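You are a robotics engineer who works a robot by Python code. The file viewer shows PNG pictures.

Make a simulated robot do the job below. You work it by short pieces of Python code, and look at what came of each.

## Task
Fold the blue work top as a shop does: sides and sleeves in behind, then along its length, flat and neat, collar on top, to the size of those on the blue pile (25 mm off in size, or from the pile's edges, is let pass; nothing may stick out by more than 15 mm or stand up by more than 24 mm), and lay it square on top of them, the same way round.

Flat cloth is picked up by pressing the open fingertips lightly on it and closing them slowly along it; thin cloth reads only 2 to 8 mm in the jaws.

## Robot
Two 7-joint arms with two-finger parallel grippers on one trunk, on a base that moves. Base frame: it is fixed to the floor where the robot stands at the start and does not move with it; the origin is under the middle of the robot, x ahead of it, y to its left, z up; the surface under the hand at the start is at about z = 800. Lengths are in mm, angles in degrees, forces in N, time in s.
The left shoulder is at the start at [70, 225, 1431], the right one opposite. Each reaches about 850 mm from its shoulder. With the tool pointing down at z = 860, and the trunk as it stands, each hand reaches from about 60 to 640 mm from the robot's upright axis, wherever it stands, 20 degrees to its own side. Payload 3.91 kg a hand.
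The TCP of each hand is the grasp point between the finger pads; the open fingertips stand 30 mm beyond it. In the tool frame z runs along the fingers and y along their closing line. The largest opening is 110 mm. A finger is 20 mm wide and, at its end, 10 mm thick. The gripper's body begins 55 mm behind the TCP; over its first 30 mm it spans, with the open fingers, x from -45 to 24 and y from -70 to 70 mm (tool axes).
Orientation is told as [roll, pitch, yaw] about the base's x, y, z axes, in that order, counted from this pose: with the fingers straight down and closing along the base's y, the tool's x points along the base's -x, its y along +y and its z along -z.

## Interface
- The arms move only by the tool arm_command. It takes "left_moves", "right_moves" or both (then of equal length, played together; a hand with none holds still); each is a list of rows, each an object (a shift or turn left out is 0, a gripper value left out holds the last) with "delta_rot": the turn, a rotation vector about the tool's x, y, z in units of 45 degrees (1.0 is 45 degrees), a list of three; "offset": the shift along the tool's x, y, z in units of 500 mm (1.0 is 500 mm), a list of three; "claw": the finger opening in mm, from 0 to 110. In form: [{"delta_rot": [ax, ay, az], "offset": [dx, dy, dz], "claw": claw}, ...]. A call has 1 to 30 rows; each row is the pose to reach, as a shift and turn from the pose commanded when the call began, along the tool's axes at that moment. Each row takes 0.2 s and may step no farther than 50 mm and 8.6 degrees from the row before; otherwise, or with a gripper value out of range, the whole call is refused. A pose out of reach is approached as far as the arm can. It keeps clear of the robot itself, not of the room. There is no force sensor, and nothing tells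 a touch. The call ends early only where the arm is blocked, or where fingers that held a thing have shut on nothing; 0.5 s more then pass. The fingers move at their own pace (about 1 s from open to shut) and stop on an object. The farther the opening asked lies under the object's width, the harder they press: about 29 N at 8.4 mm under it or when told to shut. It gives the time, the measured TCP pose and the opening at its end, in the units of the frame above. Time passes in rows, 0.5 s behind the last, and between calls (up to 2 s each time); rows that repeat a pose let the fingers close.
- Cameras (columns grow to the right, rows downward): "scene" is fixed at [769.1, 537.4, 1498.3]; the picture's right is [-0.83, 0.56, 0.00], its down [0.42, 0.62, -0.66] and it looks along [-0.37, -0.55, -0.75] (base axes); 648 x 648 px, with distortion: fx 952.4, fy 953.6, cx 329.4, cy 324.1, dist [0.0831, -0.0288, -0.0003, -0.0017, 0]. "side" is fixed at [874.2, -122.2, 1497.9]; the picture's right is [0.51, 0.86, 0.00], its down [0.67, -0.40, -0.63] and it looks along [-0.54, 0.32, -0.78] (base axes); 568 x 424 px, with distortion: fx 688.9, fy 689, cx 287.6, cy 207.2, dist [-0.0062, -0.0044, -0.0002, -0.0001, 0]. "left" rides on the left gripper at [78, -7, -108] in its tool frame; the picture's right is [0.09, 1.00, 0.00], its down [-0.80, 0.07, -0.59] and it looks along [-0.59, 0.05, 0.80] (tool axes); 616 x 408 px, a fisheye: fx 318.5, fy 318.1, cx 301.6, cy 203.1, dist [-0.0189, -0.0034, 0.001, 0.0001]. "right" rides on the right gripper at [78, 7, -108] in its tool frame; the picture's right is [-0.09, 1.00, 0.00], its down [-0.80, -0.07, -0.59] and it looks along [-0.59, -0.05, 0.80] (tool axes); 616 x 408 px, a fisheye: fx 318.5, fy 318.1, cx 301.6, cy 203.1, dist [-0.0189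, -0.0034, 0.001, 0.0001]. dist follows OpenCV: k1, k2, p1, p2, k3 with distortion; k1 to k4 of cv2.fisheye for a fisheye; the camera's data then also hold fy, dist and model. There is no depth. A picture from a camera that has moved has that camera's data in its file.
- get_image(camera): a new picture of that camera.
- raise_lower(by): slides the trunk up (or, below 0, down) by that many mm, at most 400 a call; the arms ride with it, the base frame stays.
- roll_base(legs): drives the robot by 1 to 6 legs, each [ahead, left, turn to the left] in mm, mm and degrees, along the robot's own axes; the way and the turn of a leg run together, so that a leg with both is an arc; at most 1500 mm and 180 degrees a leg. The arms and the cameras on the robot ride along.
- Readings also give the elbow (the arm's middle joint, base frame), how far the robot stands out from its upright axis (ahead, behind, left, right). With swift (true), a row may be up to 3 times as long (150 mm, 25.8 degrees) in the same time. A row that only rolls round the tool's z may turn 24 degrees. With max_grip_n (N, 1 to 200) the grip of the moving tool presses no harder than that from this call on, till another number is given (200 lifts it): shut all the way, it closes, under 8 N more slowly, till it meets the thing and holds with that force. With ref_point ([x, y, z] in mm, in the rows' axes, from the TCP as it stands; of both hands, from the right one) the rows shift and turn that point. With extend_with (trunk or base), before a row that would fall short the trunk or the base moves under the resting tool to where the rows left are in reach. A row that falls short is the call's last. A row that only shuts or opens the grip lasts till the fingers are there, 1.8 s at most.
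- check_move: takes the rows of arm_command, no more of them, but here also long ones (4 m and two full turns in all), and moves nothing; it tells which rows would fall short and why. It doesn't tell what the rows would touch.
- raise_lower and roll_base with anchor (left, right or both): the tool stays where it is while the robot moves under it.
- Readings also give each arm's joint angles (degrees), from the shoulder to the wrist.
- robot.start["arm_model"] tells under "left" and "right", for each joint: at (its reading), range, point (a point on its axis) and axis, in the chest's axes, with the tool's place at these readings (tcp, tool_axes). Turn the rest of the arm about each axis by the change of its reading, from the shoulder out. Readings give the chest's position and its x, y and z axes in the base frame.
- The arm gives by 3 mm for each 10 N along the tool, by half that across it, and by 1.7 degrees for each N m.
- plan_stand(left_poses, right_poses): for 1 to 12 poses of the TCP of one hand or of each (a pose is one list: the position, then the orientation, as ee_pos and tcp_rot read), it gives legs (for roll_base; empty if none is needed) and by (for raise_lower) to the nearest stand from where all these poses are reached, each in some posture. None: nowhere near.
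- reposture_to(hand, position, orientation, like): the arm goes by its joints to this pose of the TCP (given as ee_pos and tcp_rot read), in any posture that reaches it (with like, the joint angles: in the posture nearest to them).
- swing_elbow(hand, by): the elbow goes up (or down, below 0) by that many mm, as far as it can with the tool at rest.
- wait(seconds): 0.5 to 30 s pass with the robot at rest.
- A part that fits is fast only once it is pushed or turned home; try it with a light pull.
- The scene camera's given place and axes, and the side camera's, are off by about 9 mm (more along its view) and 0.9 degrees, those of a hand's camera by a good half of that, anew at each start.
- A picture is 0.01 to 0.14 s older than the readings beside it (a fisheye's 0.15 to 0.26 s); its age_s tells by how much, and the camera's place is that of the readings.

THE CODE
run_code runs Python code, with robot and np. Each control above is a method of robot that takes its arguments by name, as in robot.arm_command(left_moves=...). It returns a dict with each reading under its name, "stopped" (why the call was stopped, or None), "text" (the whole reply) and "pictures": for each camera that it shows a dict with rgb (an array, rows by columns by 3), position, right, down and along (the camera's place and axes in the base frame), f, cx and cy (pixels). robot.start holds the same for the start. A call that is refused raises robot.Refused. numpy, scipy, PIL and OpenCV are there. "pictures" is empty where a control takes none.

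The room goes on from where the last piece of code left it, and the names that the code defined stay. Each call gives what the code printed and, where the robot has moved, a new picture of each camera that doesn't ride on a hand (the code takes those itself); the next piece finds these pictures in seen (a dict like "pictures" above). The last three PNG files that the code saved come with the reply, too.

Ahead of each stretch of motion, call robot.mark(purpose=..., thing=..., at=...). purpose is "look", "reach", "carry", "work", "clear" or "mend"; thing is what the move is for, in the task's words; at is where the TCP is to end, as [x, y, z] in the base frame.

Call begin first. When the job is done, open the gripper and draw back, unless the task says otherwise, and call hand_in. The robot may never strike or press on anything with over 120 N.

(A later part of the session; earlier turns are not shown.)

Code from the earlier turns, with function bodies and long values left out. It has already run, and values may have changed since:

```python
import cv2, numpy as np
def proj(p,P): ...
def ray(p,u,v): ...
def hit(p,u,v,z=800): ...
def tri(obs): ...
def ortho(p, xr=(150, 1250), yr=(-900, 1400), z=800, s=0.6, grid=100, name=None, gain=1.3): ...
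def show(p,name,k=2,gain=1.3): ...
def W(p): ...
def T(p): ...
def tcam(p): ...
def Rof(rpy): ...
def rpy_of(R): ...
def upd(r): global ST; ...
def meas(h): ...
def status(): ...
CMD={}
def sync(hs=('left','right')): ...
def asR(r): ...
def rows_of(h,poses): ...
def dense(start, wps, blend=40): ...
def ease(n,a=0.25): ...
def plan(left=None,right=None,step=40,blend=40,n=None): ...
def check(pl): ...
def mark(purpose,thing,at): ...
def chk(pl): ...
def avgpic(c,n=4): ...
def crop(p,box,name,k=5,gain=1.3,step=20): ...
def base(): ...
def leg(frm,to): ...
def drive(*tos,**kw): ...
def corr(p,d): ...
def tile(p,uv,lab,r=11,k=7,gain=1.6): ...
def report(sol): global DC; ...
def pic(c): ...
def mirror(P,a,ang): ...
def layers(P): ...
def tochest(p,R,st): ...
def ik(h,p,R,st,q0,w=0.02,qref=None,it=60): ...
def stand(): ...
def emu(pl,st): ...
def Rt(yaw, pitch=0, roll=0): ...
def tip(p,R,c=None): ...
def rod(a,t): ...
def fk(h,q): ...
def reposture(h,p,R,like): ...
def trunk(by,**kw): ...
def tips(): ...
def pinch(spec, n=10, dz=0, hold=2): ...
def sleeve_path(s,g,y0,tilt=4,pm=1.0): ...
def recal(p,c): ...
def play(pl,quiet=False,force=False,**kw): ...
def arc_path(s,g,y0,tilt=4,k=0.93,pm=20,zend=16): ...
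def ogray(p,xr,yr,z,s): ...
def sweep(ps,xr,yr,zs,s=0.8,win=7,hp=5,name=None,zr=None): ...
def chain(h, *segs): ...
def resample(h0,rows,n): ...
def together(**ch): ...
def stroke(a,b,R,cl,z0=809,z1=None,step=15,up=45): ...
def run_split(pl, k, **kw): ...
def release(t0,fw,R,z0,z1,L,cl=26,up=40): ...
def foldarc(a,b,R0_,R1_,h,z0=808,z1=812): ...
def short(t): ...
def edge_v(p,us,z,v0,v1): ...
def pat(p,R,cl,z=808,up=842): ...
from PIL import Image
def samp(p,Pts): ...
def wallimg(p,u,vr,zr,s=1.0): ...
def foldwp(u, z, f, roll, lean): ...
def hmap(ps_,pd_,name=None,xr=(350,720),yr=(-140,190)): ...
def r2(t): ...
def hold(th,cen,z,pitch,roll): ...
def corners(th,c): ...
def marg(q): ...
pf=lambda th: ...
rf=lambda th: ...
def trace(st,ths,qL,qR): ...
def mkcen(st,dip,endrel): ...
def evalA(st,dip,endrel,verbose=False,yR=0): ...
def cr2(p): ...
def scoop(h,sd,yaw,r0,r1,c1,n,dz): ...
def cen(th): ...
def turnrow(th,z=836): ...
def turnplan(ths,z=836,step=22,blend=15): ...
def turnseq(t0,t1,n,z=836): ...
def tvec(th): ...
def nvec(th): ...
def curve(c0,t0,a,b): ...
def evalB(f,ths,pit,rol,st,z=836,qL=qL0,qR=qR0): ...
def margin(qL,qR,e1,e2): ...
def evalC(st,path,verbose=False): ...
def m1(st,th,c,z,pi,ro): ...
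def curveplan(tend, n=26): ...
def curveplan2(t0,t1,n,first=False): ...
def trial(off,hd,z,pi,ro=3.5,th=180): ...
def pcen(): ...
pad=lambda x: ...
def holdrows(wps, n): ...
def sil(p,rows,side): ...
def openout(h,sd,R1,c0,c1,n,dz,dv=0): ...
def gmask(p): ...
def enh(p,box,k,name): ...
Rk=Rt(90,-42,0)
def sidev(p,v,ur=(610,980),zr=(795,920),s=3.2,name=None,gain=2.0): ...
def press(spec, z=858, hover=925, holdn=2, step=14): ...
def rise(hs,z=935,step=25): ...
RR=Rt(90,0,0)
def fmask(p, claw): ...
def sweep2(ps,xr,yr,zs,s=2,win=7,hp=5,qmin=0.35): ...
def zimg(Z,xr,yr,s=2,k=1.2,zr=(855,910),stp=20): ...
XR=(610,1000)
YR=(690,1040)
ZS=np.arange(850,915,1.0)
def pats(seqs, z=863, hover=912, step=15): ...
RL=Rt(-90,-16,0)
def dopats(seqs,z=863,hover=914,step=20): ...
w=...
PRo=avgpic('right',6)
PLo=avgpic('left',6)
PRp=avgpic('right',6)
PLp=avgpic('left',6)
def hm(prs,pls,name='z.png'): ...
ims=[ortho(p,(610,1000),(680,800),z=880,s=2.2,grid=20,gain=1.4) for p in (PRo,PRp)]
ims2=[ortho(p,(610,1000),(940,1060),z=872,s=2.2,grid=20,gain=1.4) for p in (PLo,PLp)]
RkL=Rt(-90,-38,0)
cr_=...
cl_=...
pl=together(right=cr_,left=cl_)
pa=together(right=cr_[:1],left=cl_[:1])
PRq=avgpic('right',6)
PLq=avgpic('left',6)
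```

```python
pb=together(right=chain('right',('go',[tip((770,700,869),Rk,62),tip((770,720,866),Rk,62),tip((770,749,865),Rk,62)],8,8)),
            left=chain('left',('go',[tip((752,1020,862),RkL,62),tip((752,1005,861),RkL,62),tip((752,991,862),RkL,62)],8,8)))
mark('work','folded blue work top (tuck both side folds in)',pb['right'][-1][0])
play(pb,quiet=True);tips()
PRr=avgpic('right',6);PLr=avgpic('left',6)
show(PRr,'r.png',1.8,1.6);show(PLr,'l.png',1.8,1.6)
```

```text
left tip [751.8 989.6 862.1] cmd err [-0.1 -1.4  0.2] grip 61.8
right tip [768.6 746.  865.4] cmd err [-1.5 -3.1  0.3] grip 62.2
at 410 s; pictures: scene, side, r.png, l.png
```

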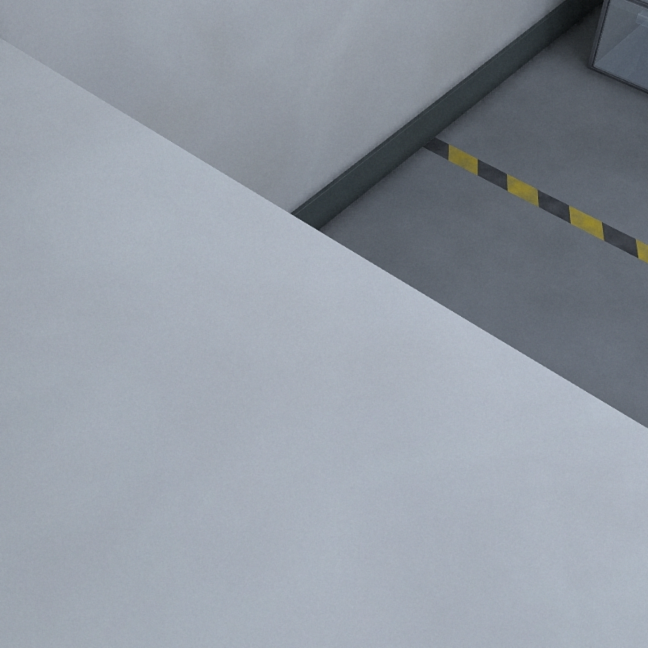

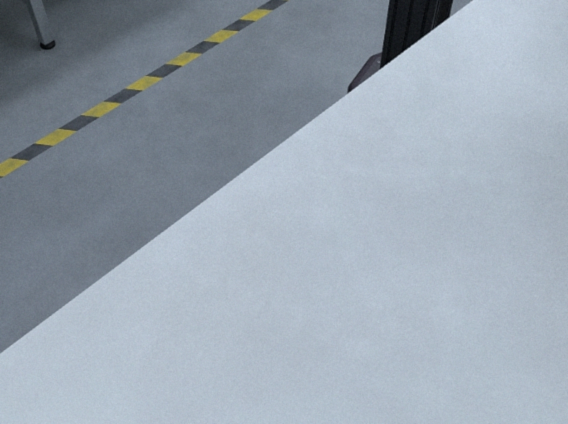

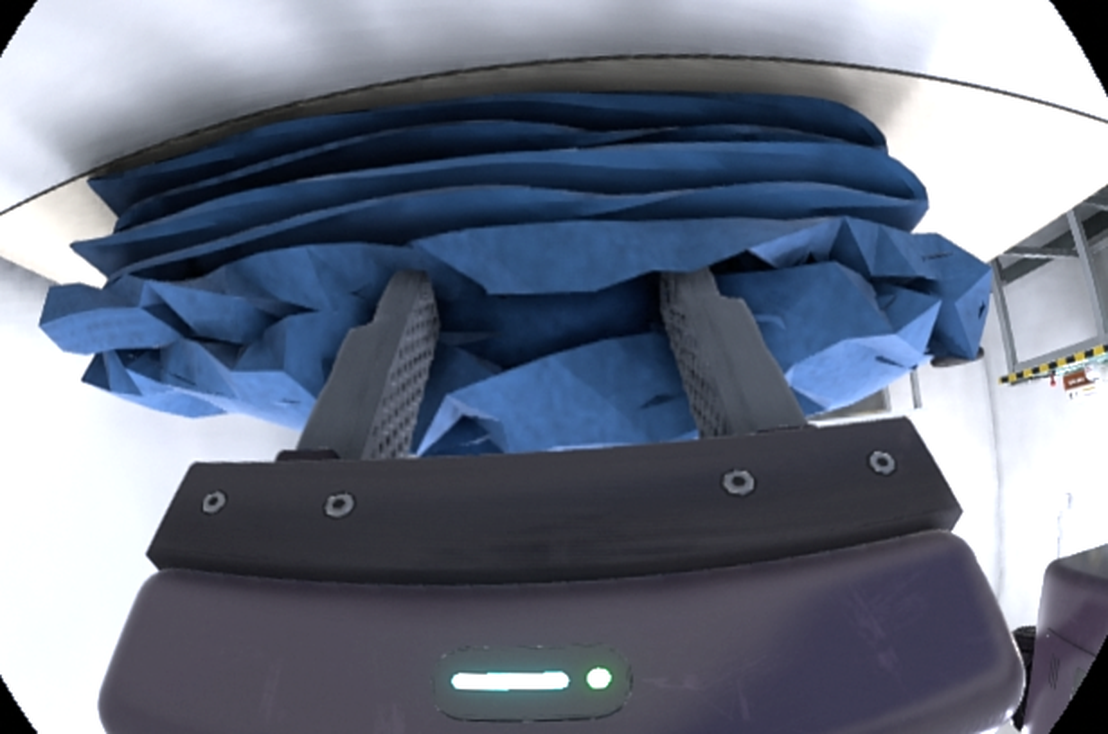

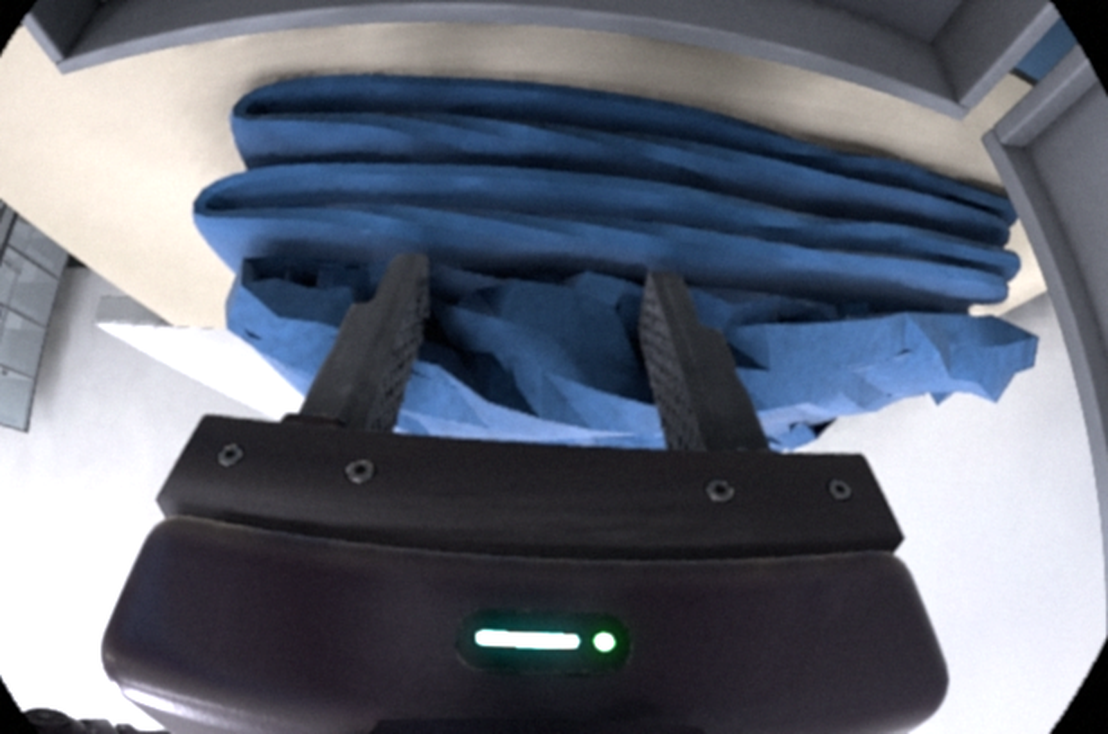

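```python
pc=together(right=chain('right',('go',[tip((770,741,879),Rk,62),tip((770,708,903),Rt(90,-36,0),66),tip((765,745,952),RR,100)],18,10)),
            left=chain('left',('go',[tip((752,998,870),RkL,62),tip((752,1028,895),Rt(-90,-33,0),66),tip((752,975,955),Rt(-90,-10,0),100)],18,10)))
print(chk(pc))
mark('clear','folded blue work top',pc['right'][-1][0])
play(pc,quiet=True)
PRs=avgpic('right',6);PLs=avgpic('left',6)
ims=[ortho(p,(610,1000),(680,800),z=878,s=2.2,grid=20,gain=1.4) for p in (PRp,PRs)]
ims2=[ortho(p,(610,1000),(940,1060),z=872,s=2.2,grid=20,gain=1.4) for p in (PLp,PLs)]
Image.fromarray(np.hstack(ims2+ims)).save('o.png')
show(PRs,'r.png',1.8);show(PLs,'l.png',1.8)
```

```text
every row is in reach
at 414 s; pictures: scene, side, o.png, r.png, l.png
```

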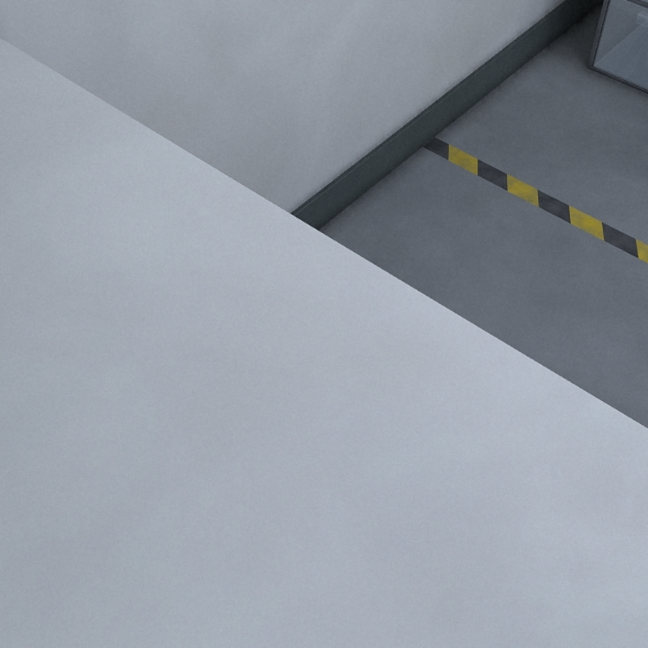

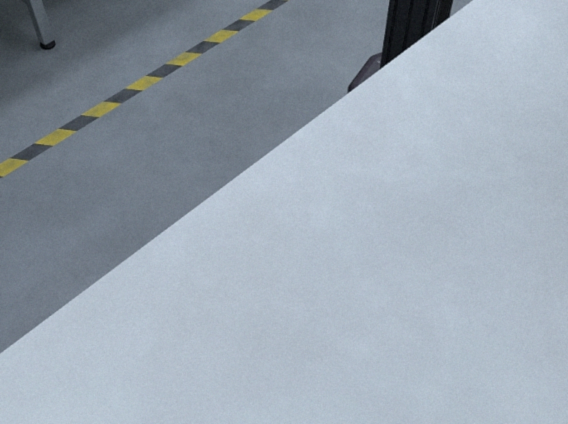

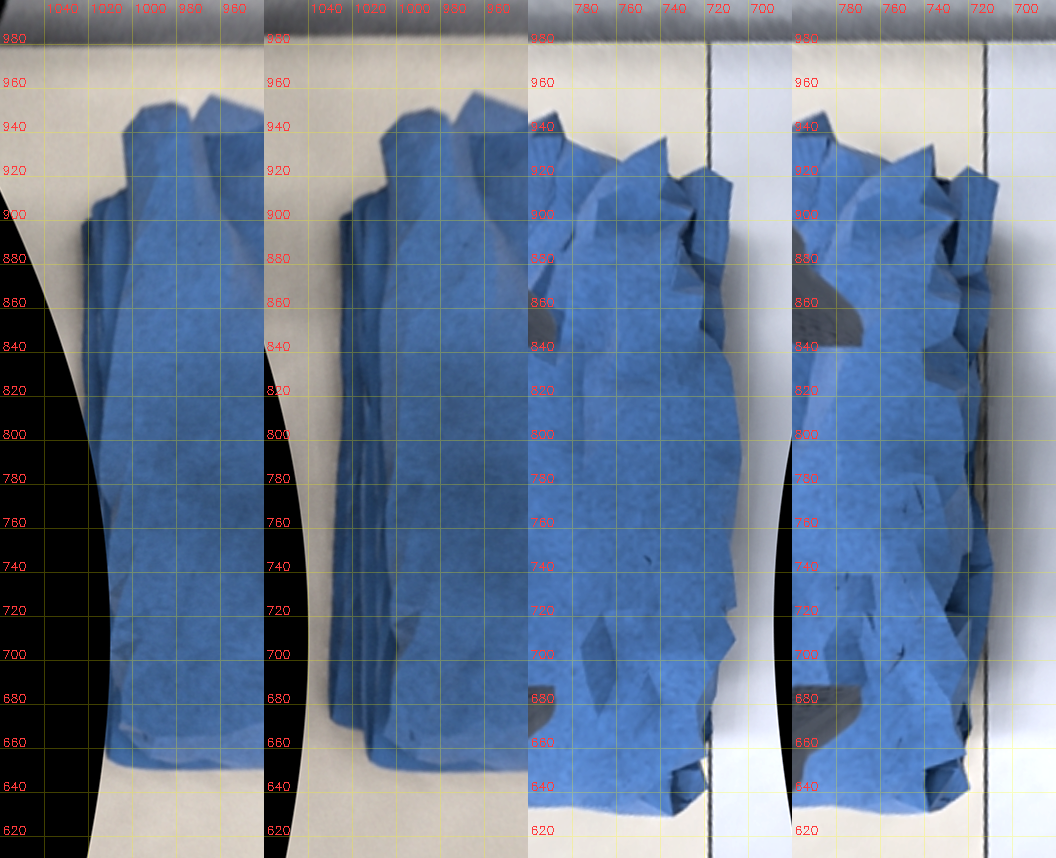

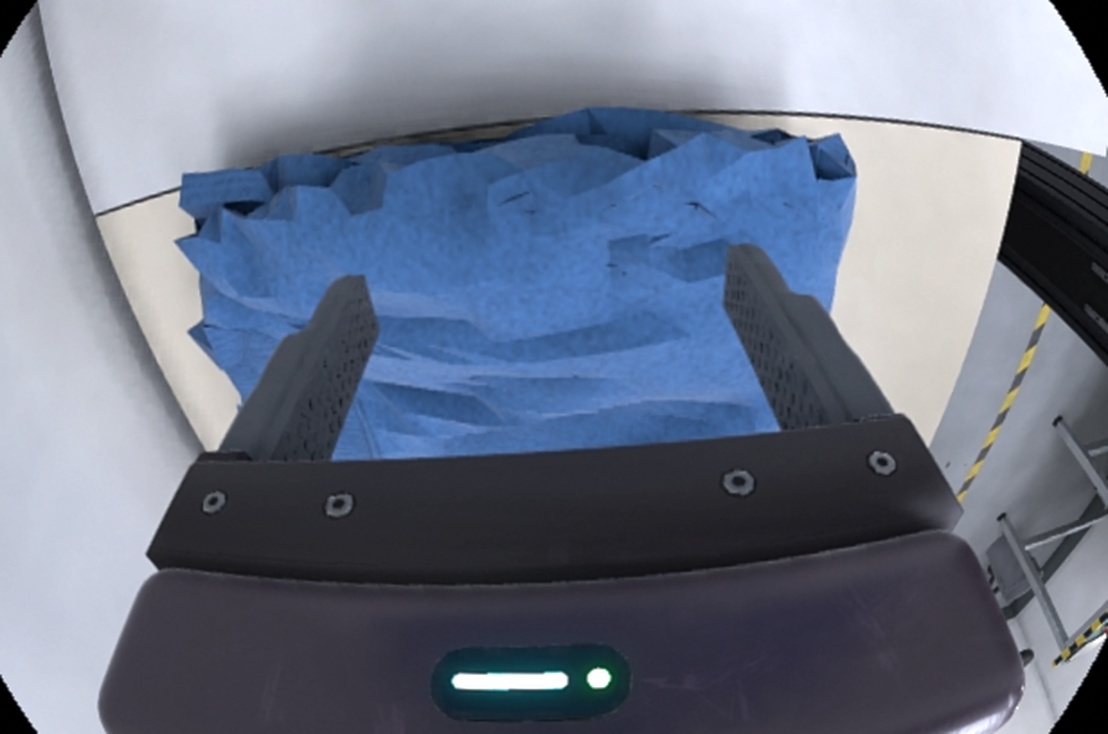

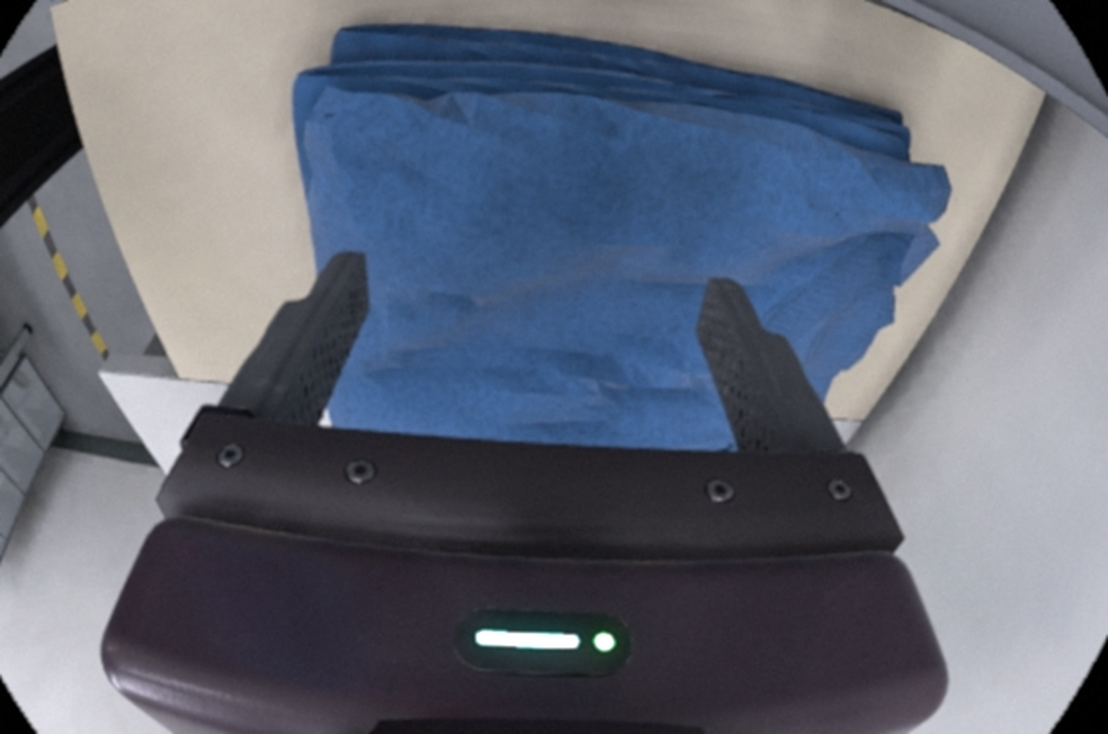

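```python
mark('look','folded blue work top (its height and edges)',tip((835,750,955),RR)[0])
play(plan(right=[tip((835,750,955),RR,100)],left=[tip((700,972,957),Rt(-90,-9,0),100)],step=30),quiet=True)
PRt=avgpic('right',8);PLt=avgpic('left',8)
Zc=hm([PRs,PRt],[PLs,PLt])
Image.fromarray(np.vstack([enh(PRs,(60,30,520,190),2.8,None),enh(PRt,(120,30,580,190),2.8,None)])).save('c.png')
show(PRt,'r.png',1.8)
```

```text
at 415 s; pictures: scene, side, z.png, c.png, r.png
```

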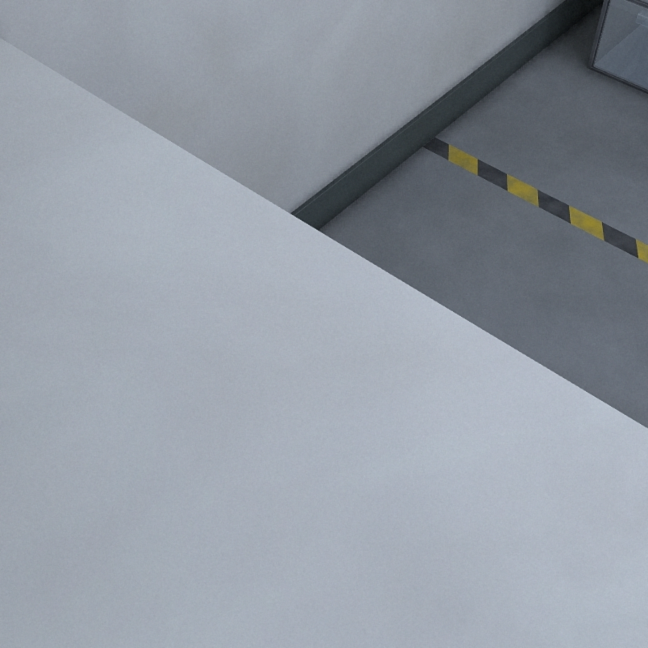

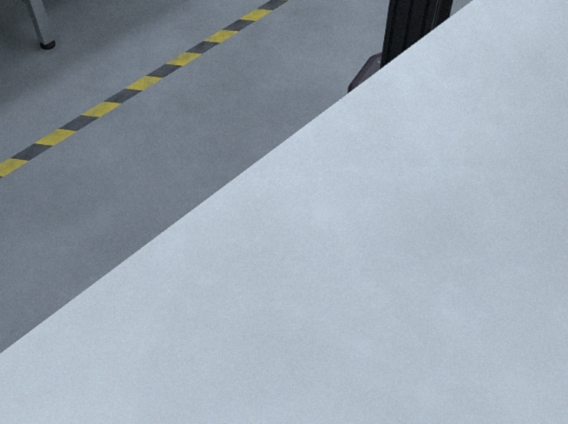

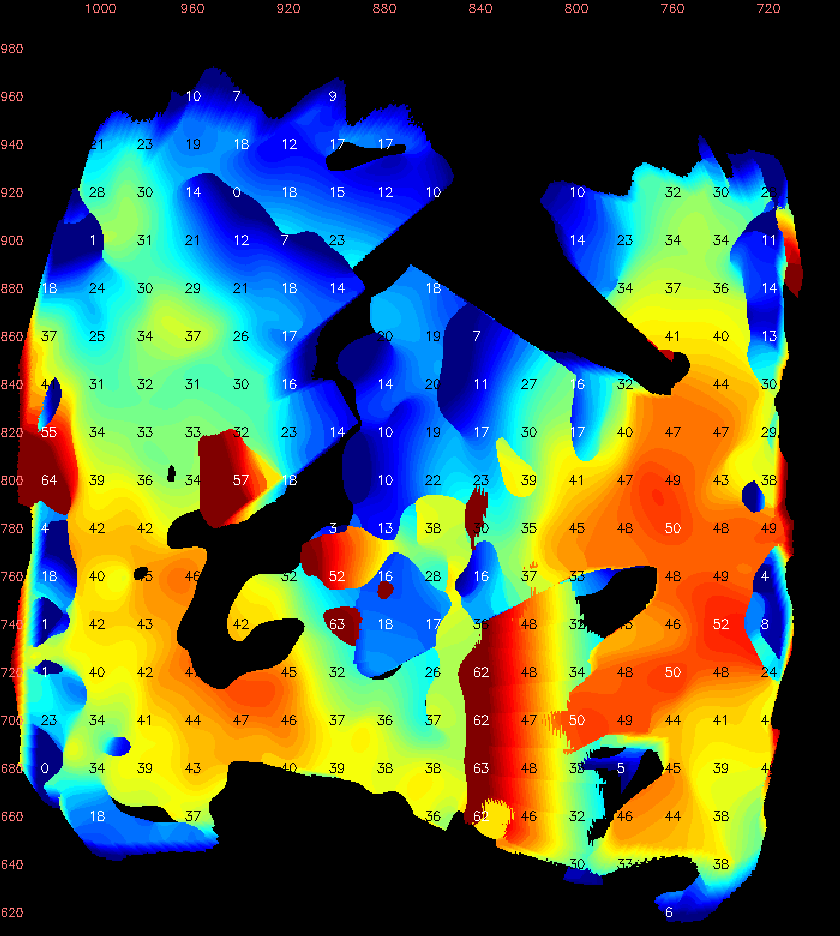

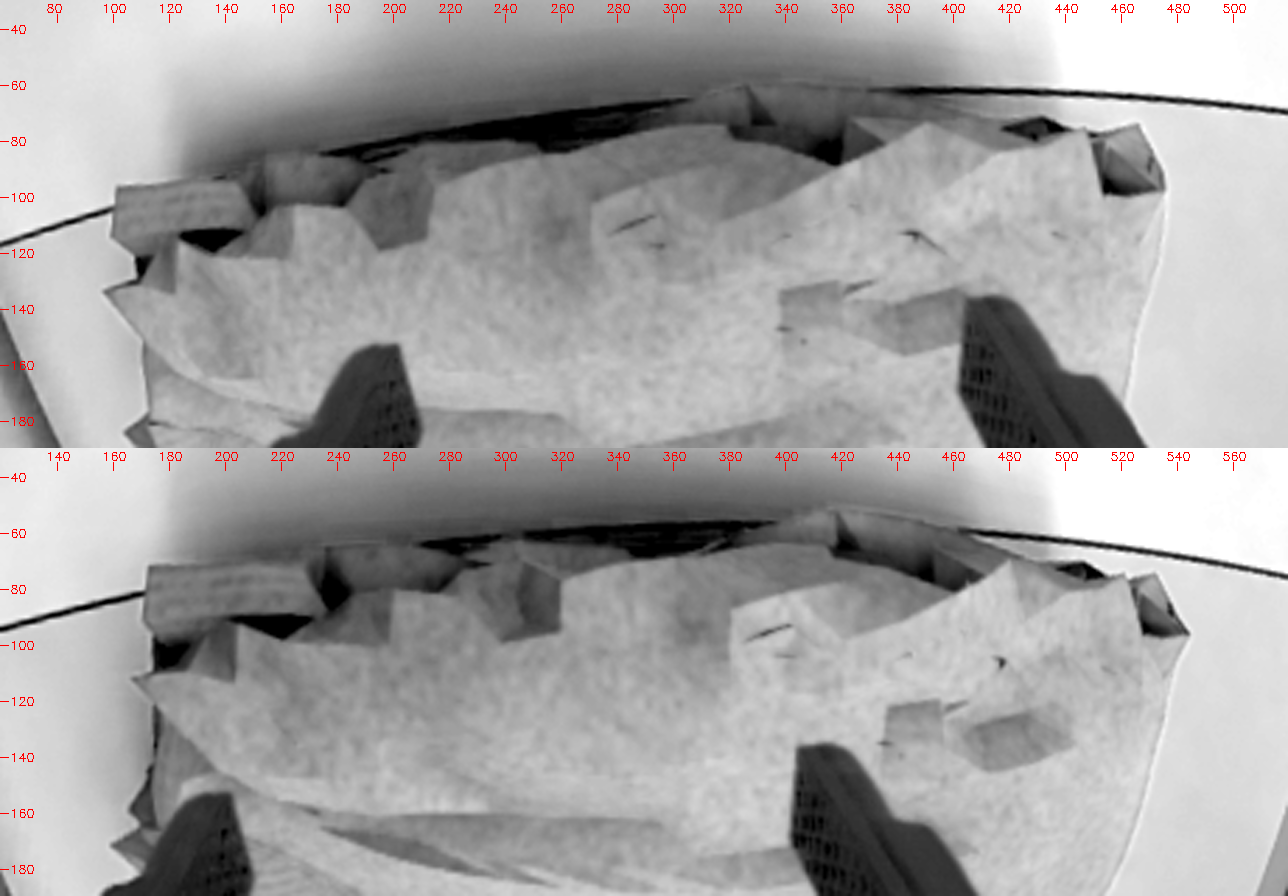

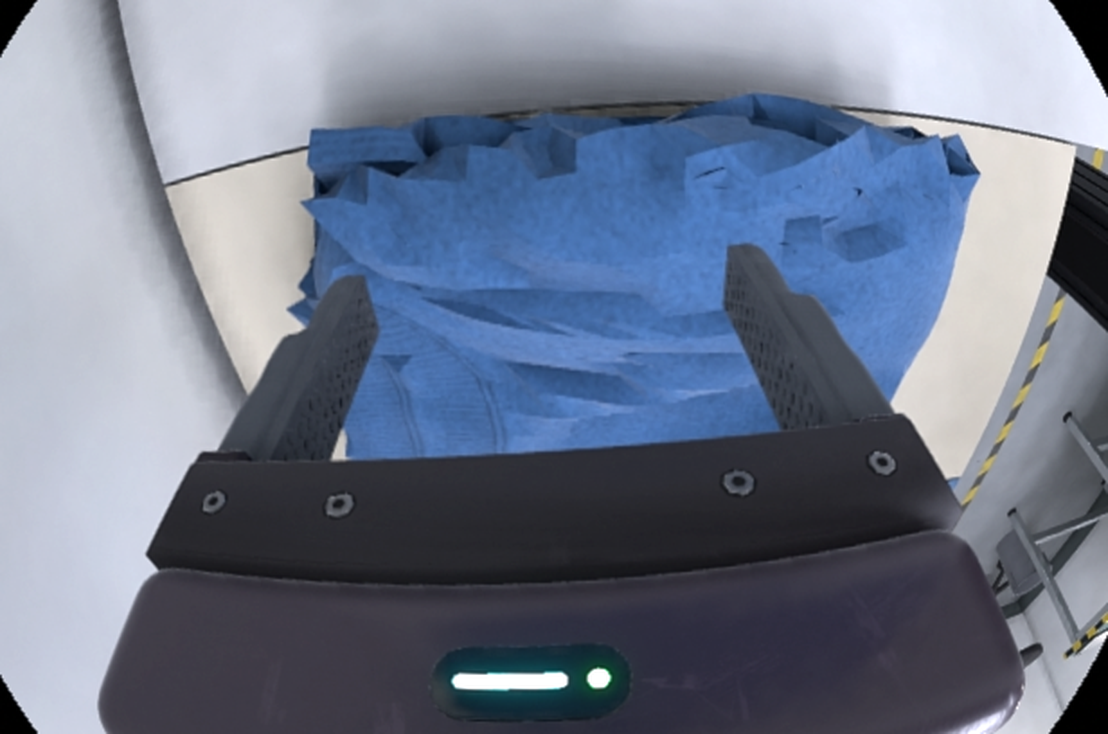

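```python
mark('work','folded blue work top (pat the last peaks down)',(764,756,896))
dopats({'right':[(678,785,RR,35,3,863),(765,757,RR,42,14,868)],
        'left':[(692,935,Rt(-90,-19,0),32,-3,863)]})
```

```text
0 {'right': [676.5, 782.7, 869.8], 'left': [691.9, 934.3, 872.9]}
1 {'right': [763.7, 753.8, 871.1]}
at 422 s; pictures: scene, side
```

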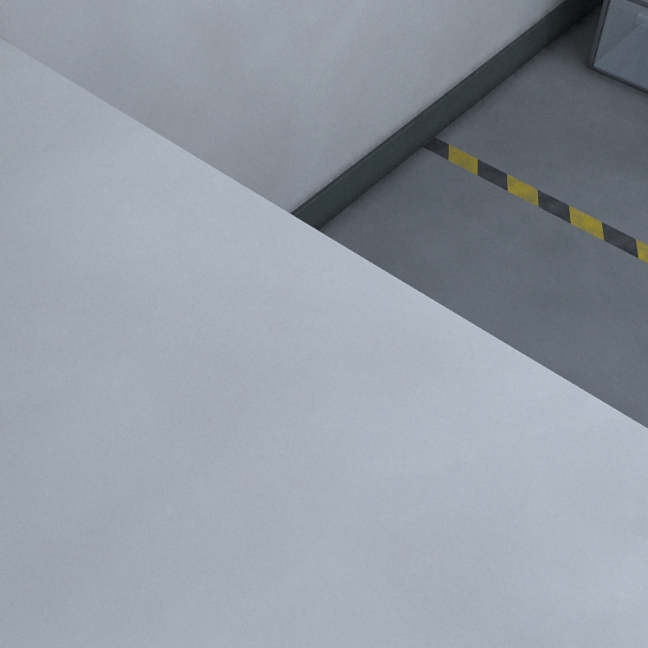

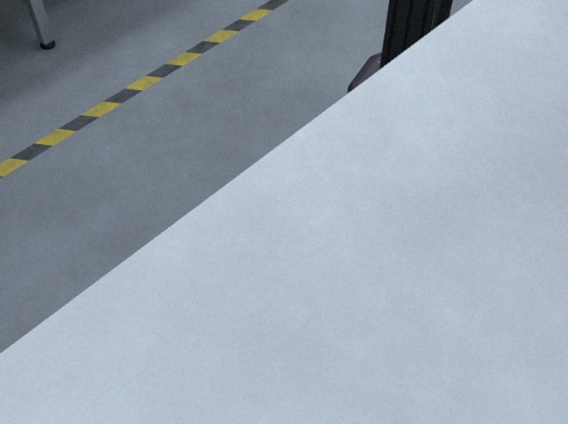

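```python
w={'right':[tip((765,757,912),RR,48),tip((790,765,978),RR,110)],'left':[tip((692,937,912),Rt(-90,-19,0),38),tip((760,965,980),Rt(-90,-12,0),110)]}
pl=plan(step=28,blend=20,**w);print(chk(pl))
mark('clear','folded blue work top',tip((715,765,985),RR)[0])
play(pl,quiet=True)
PRu=avgpic('right',8);PLu=avgpic('left',8)
pl=plan(right=[tip((715,765,982),RR,110)],left=[tip((690,965,984),Rt(-90,-12,0),110)],step=30);print(chk(pl))
play(pl,quiet=True)
PRv=avgpic('right',8);PLv=avgpic('left',8)
_f=fmask
def fmask(p,claw):
    q=_f(p,claw);q['mask'][228:]=False;return q
Zc=hm([PRu,PRv],[PLu,PLv])
show(PRu,'r.png',1.8);show(PLu,'l.png',1.8)
```

```text
every row is in reach
every row is in reach
at 428 s; pictures: scene, side, z.png, r.png, l.png
```

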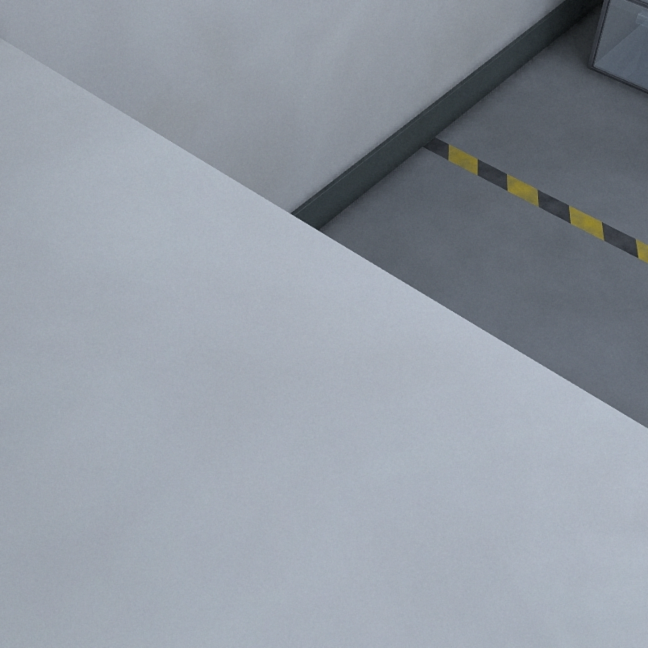

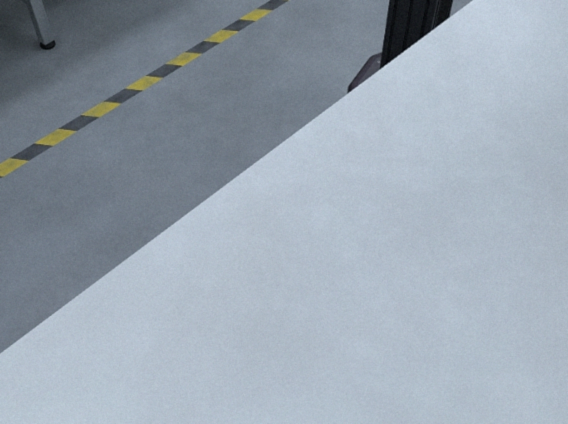

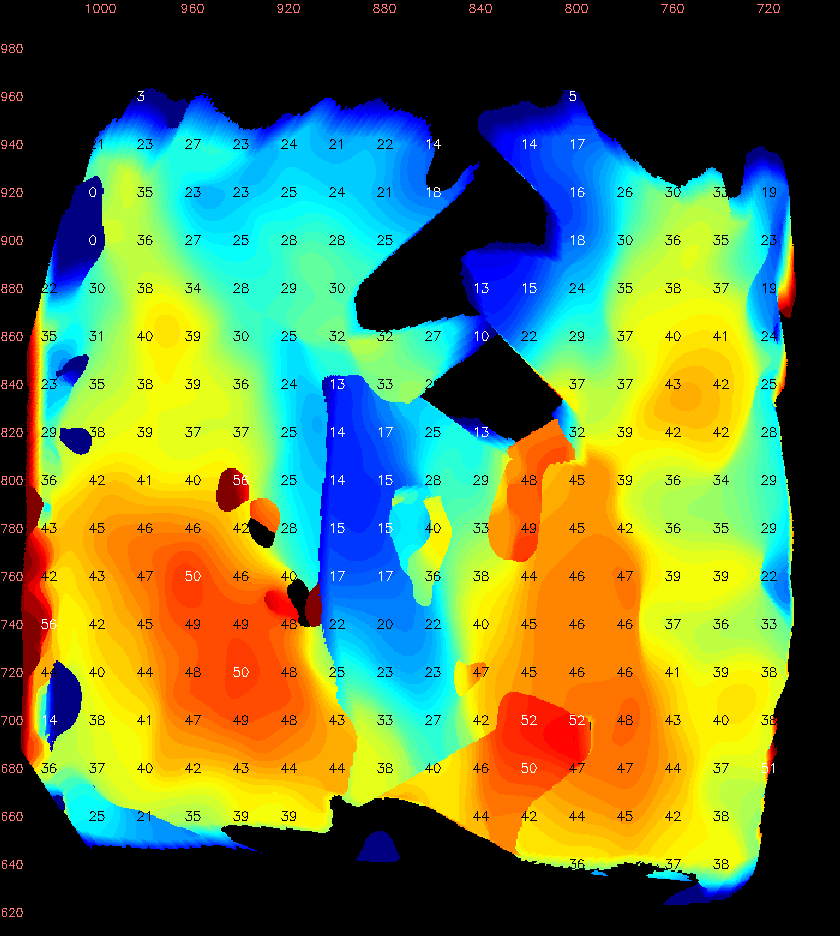

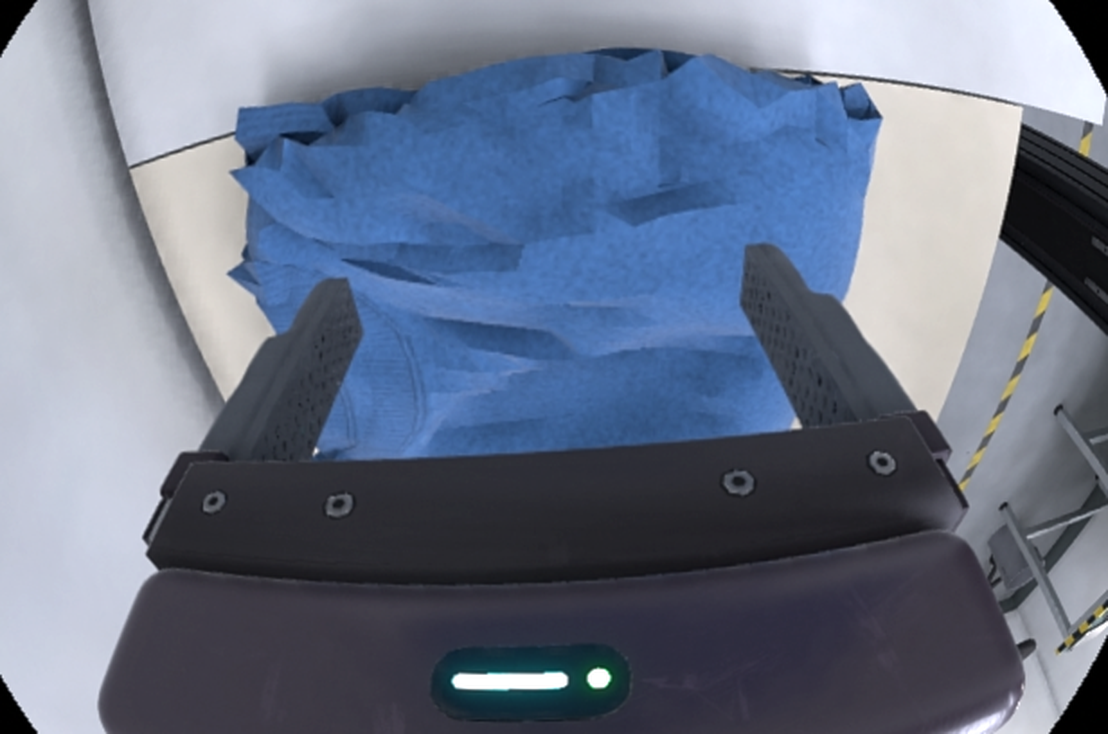

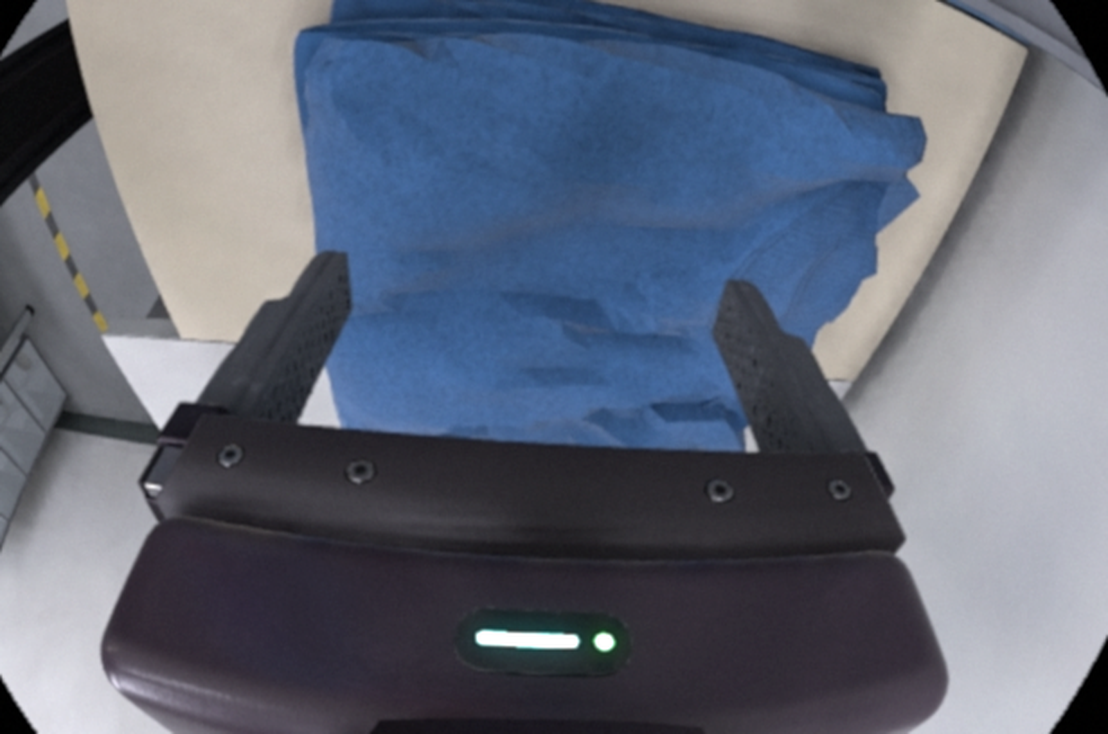

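```python
ims=[ortho(p,(610,1000),(680,800),z=872,s=2.2,grid=20,gain=1.4) for p in (PRu,PRv)]
ims2=[ortho(p,(610,1000),(940,1060),z=872,s=2.2,grid=20,gain=1.4) for p in (PLu,PLv)]
Image.fromarray(np.hstack(ims2+ims)).save('o.png')
Image.fromarray(np.vstack([enh(PRu,(80,10,540,200),2.6,None),enh(PRv,(20,10,480,200),2.6,None)])).save('c.png')
Image.fromarray(np.vstack([enh(PLu,(120,0,580,200),2.6,None),enh(PLv,(160,0,616,200),2.6,None)[:, :1185]]) if False else np.vstack([enh(PLu,(120,0,570,200),2.6,None),enh(PLv,(165,0,615,200),2.6,None)])).save('d.png')
for p in (PRu,PRv,PLu,PLv): print(np.round(p['position']))
```

```text
[ 782.  687. 1115.]
[ 707.  687. 1119.]
[ 754. 1072. 1104.]
[ 685. 1072. 1107.]
at 428 s; pictures: o.png, c.png, d.png
```

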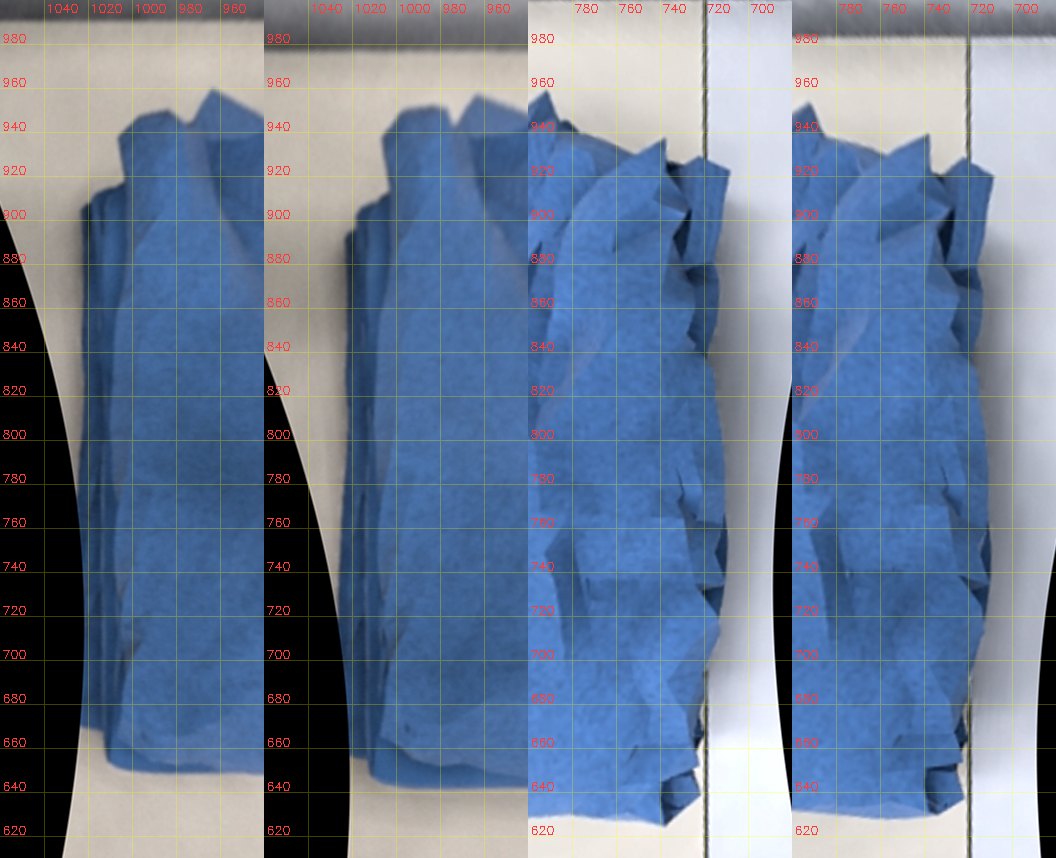

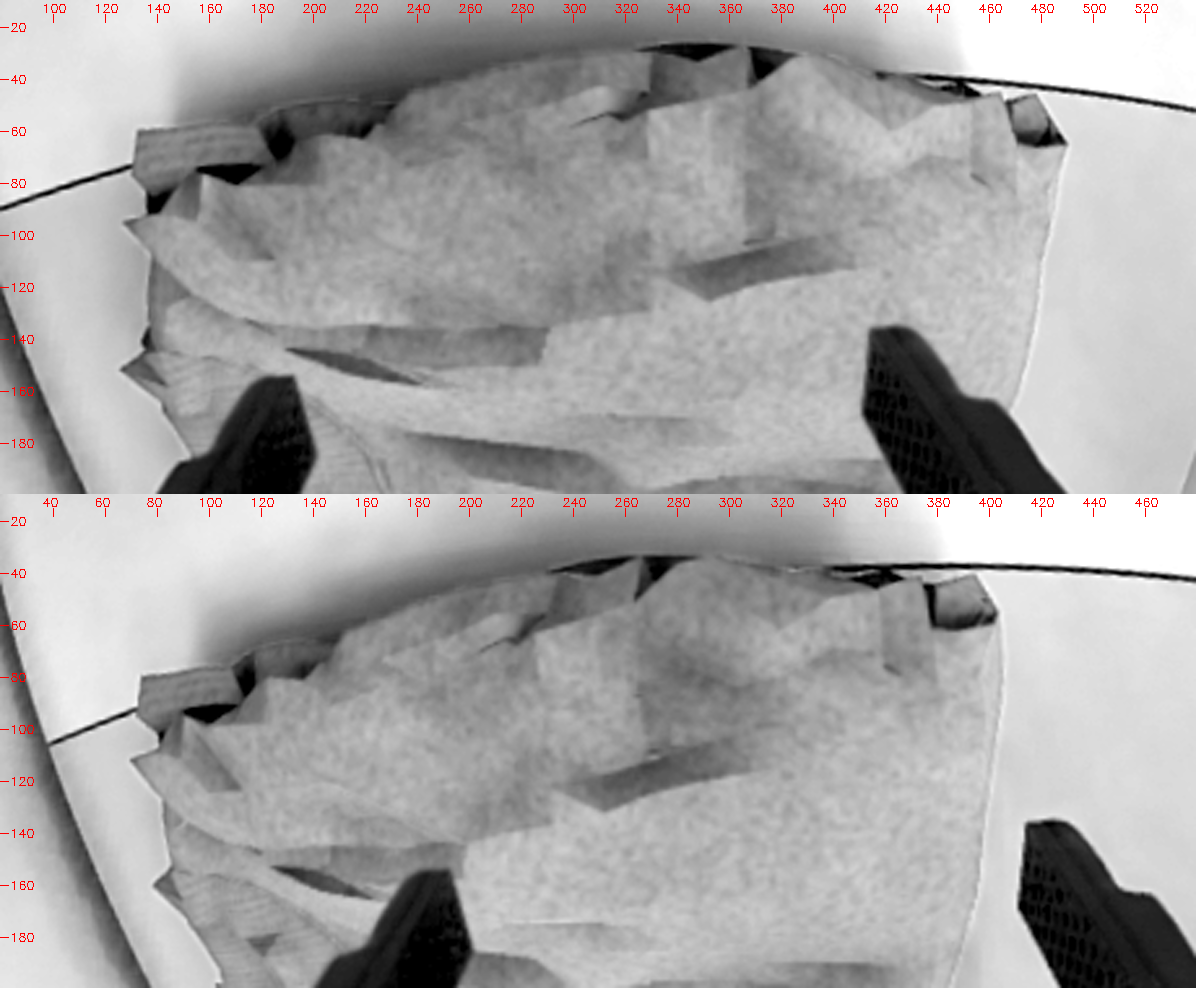

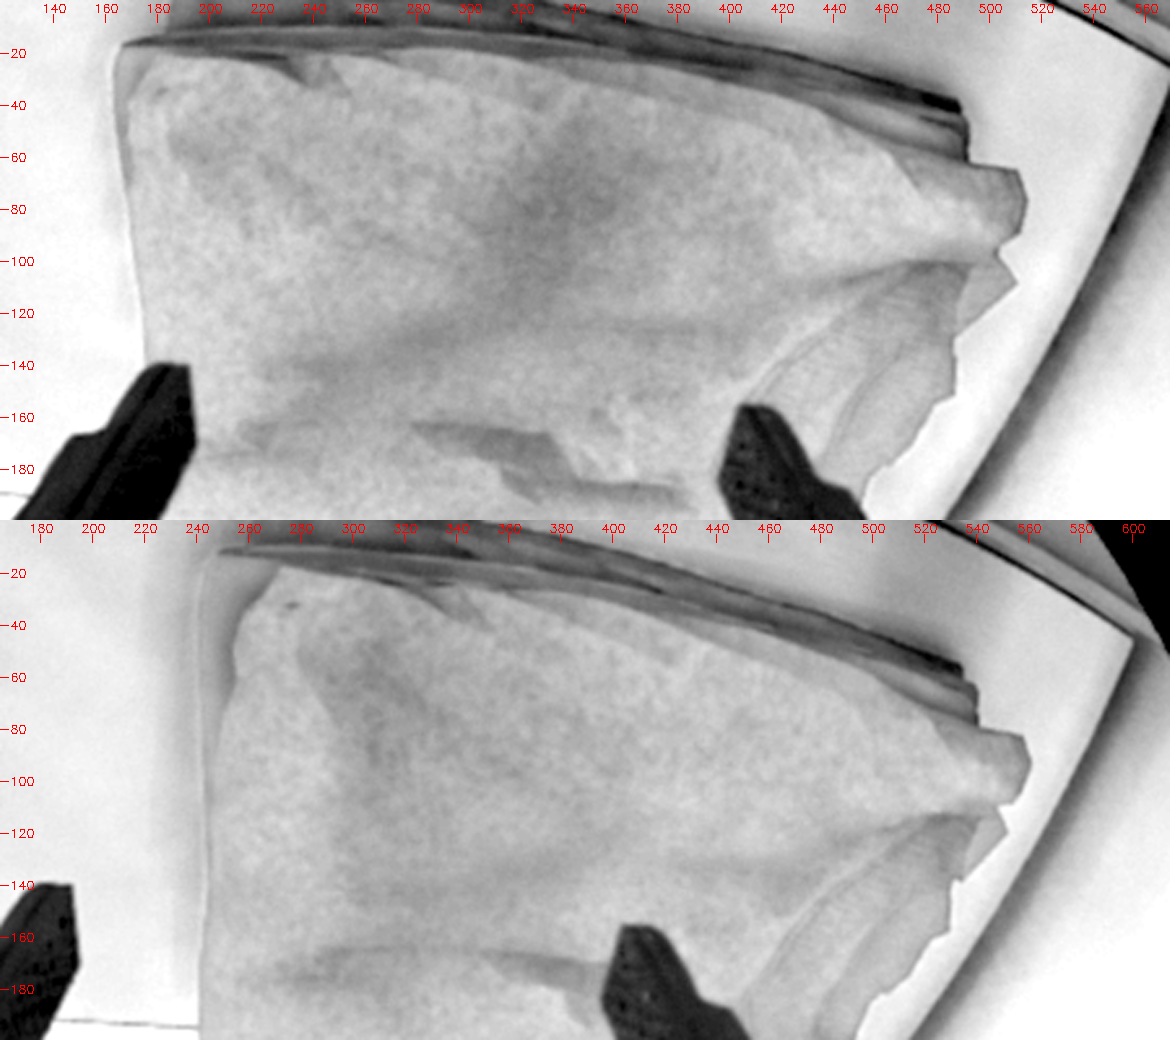

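```python
def tuck(u,c,vend,zs,first):
    p,R,c0=CMD['right'];t=p+30*R[:,2]
    app=[tip(((t[0]+u)/2,705,935),Rt(90,-20,0),c+10),tip((u,682,858),Rk,c)] if first else \
        [tip((t[0],t[1]-8,t[2]+15),Rk,c0),tip((t[0]+15,690,892),Rk,c),tip((u-20,678,870),Rk,c),tip((u,682,zs[0]+2),Rk,c)]
    a,b=chain('right',('go',app,26,12),('go',[tip((u,698,zs[0]),Rk,c),tip((u,719,zs[1]),Rk,c),tip((u,vend,zs[2]),Rk,c)],8,8))
    return {'right':a+b}
pl=tuck(753,46,743,(853,858,863),True);print(chk(pl),len(pl['right']))
mark('work','folded blue work top (tuck the right side fold in)',pl['right'][-1][0])
play(pl,quiet=True);tips()
PRw=avgpic('right',4)
show(PRw,'r.png',1.8,1.6)
```

```text
every row is in reach 22
left tip [689.1 963.1 984.1] cmd err [-1.  -1.9  0.1] grip 110.0
right tip [752.  739.9 863.3] cmd err [-1.1 -3.1  0.3] grip 45.5
at 433 s; pictures: scene, side, r.png
```

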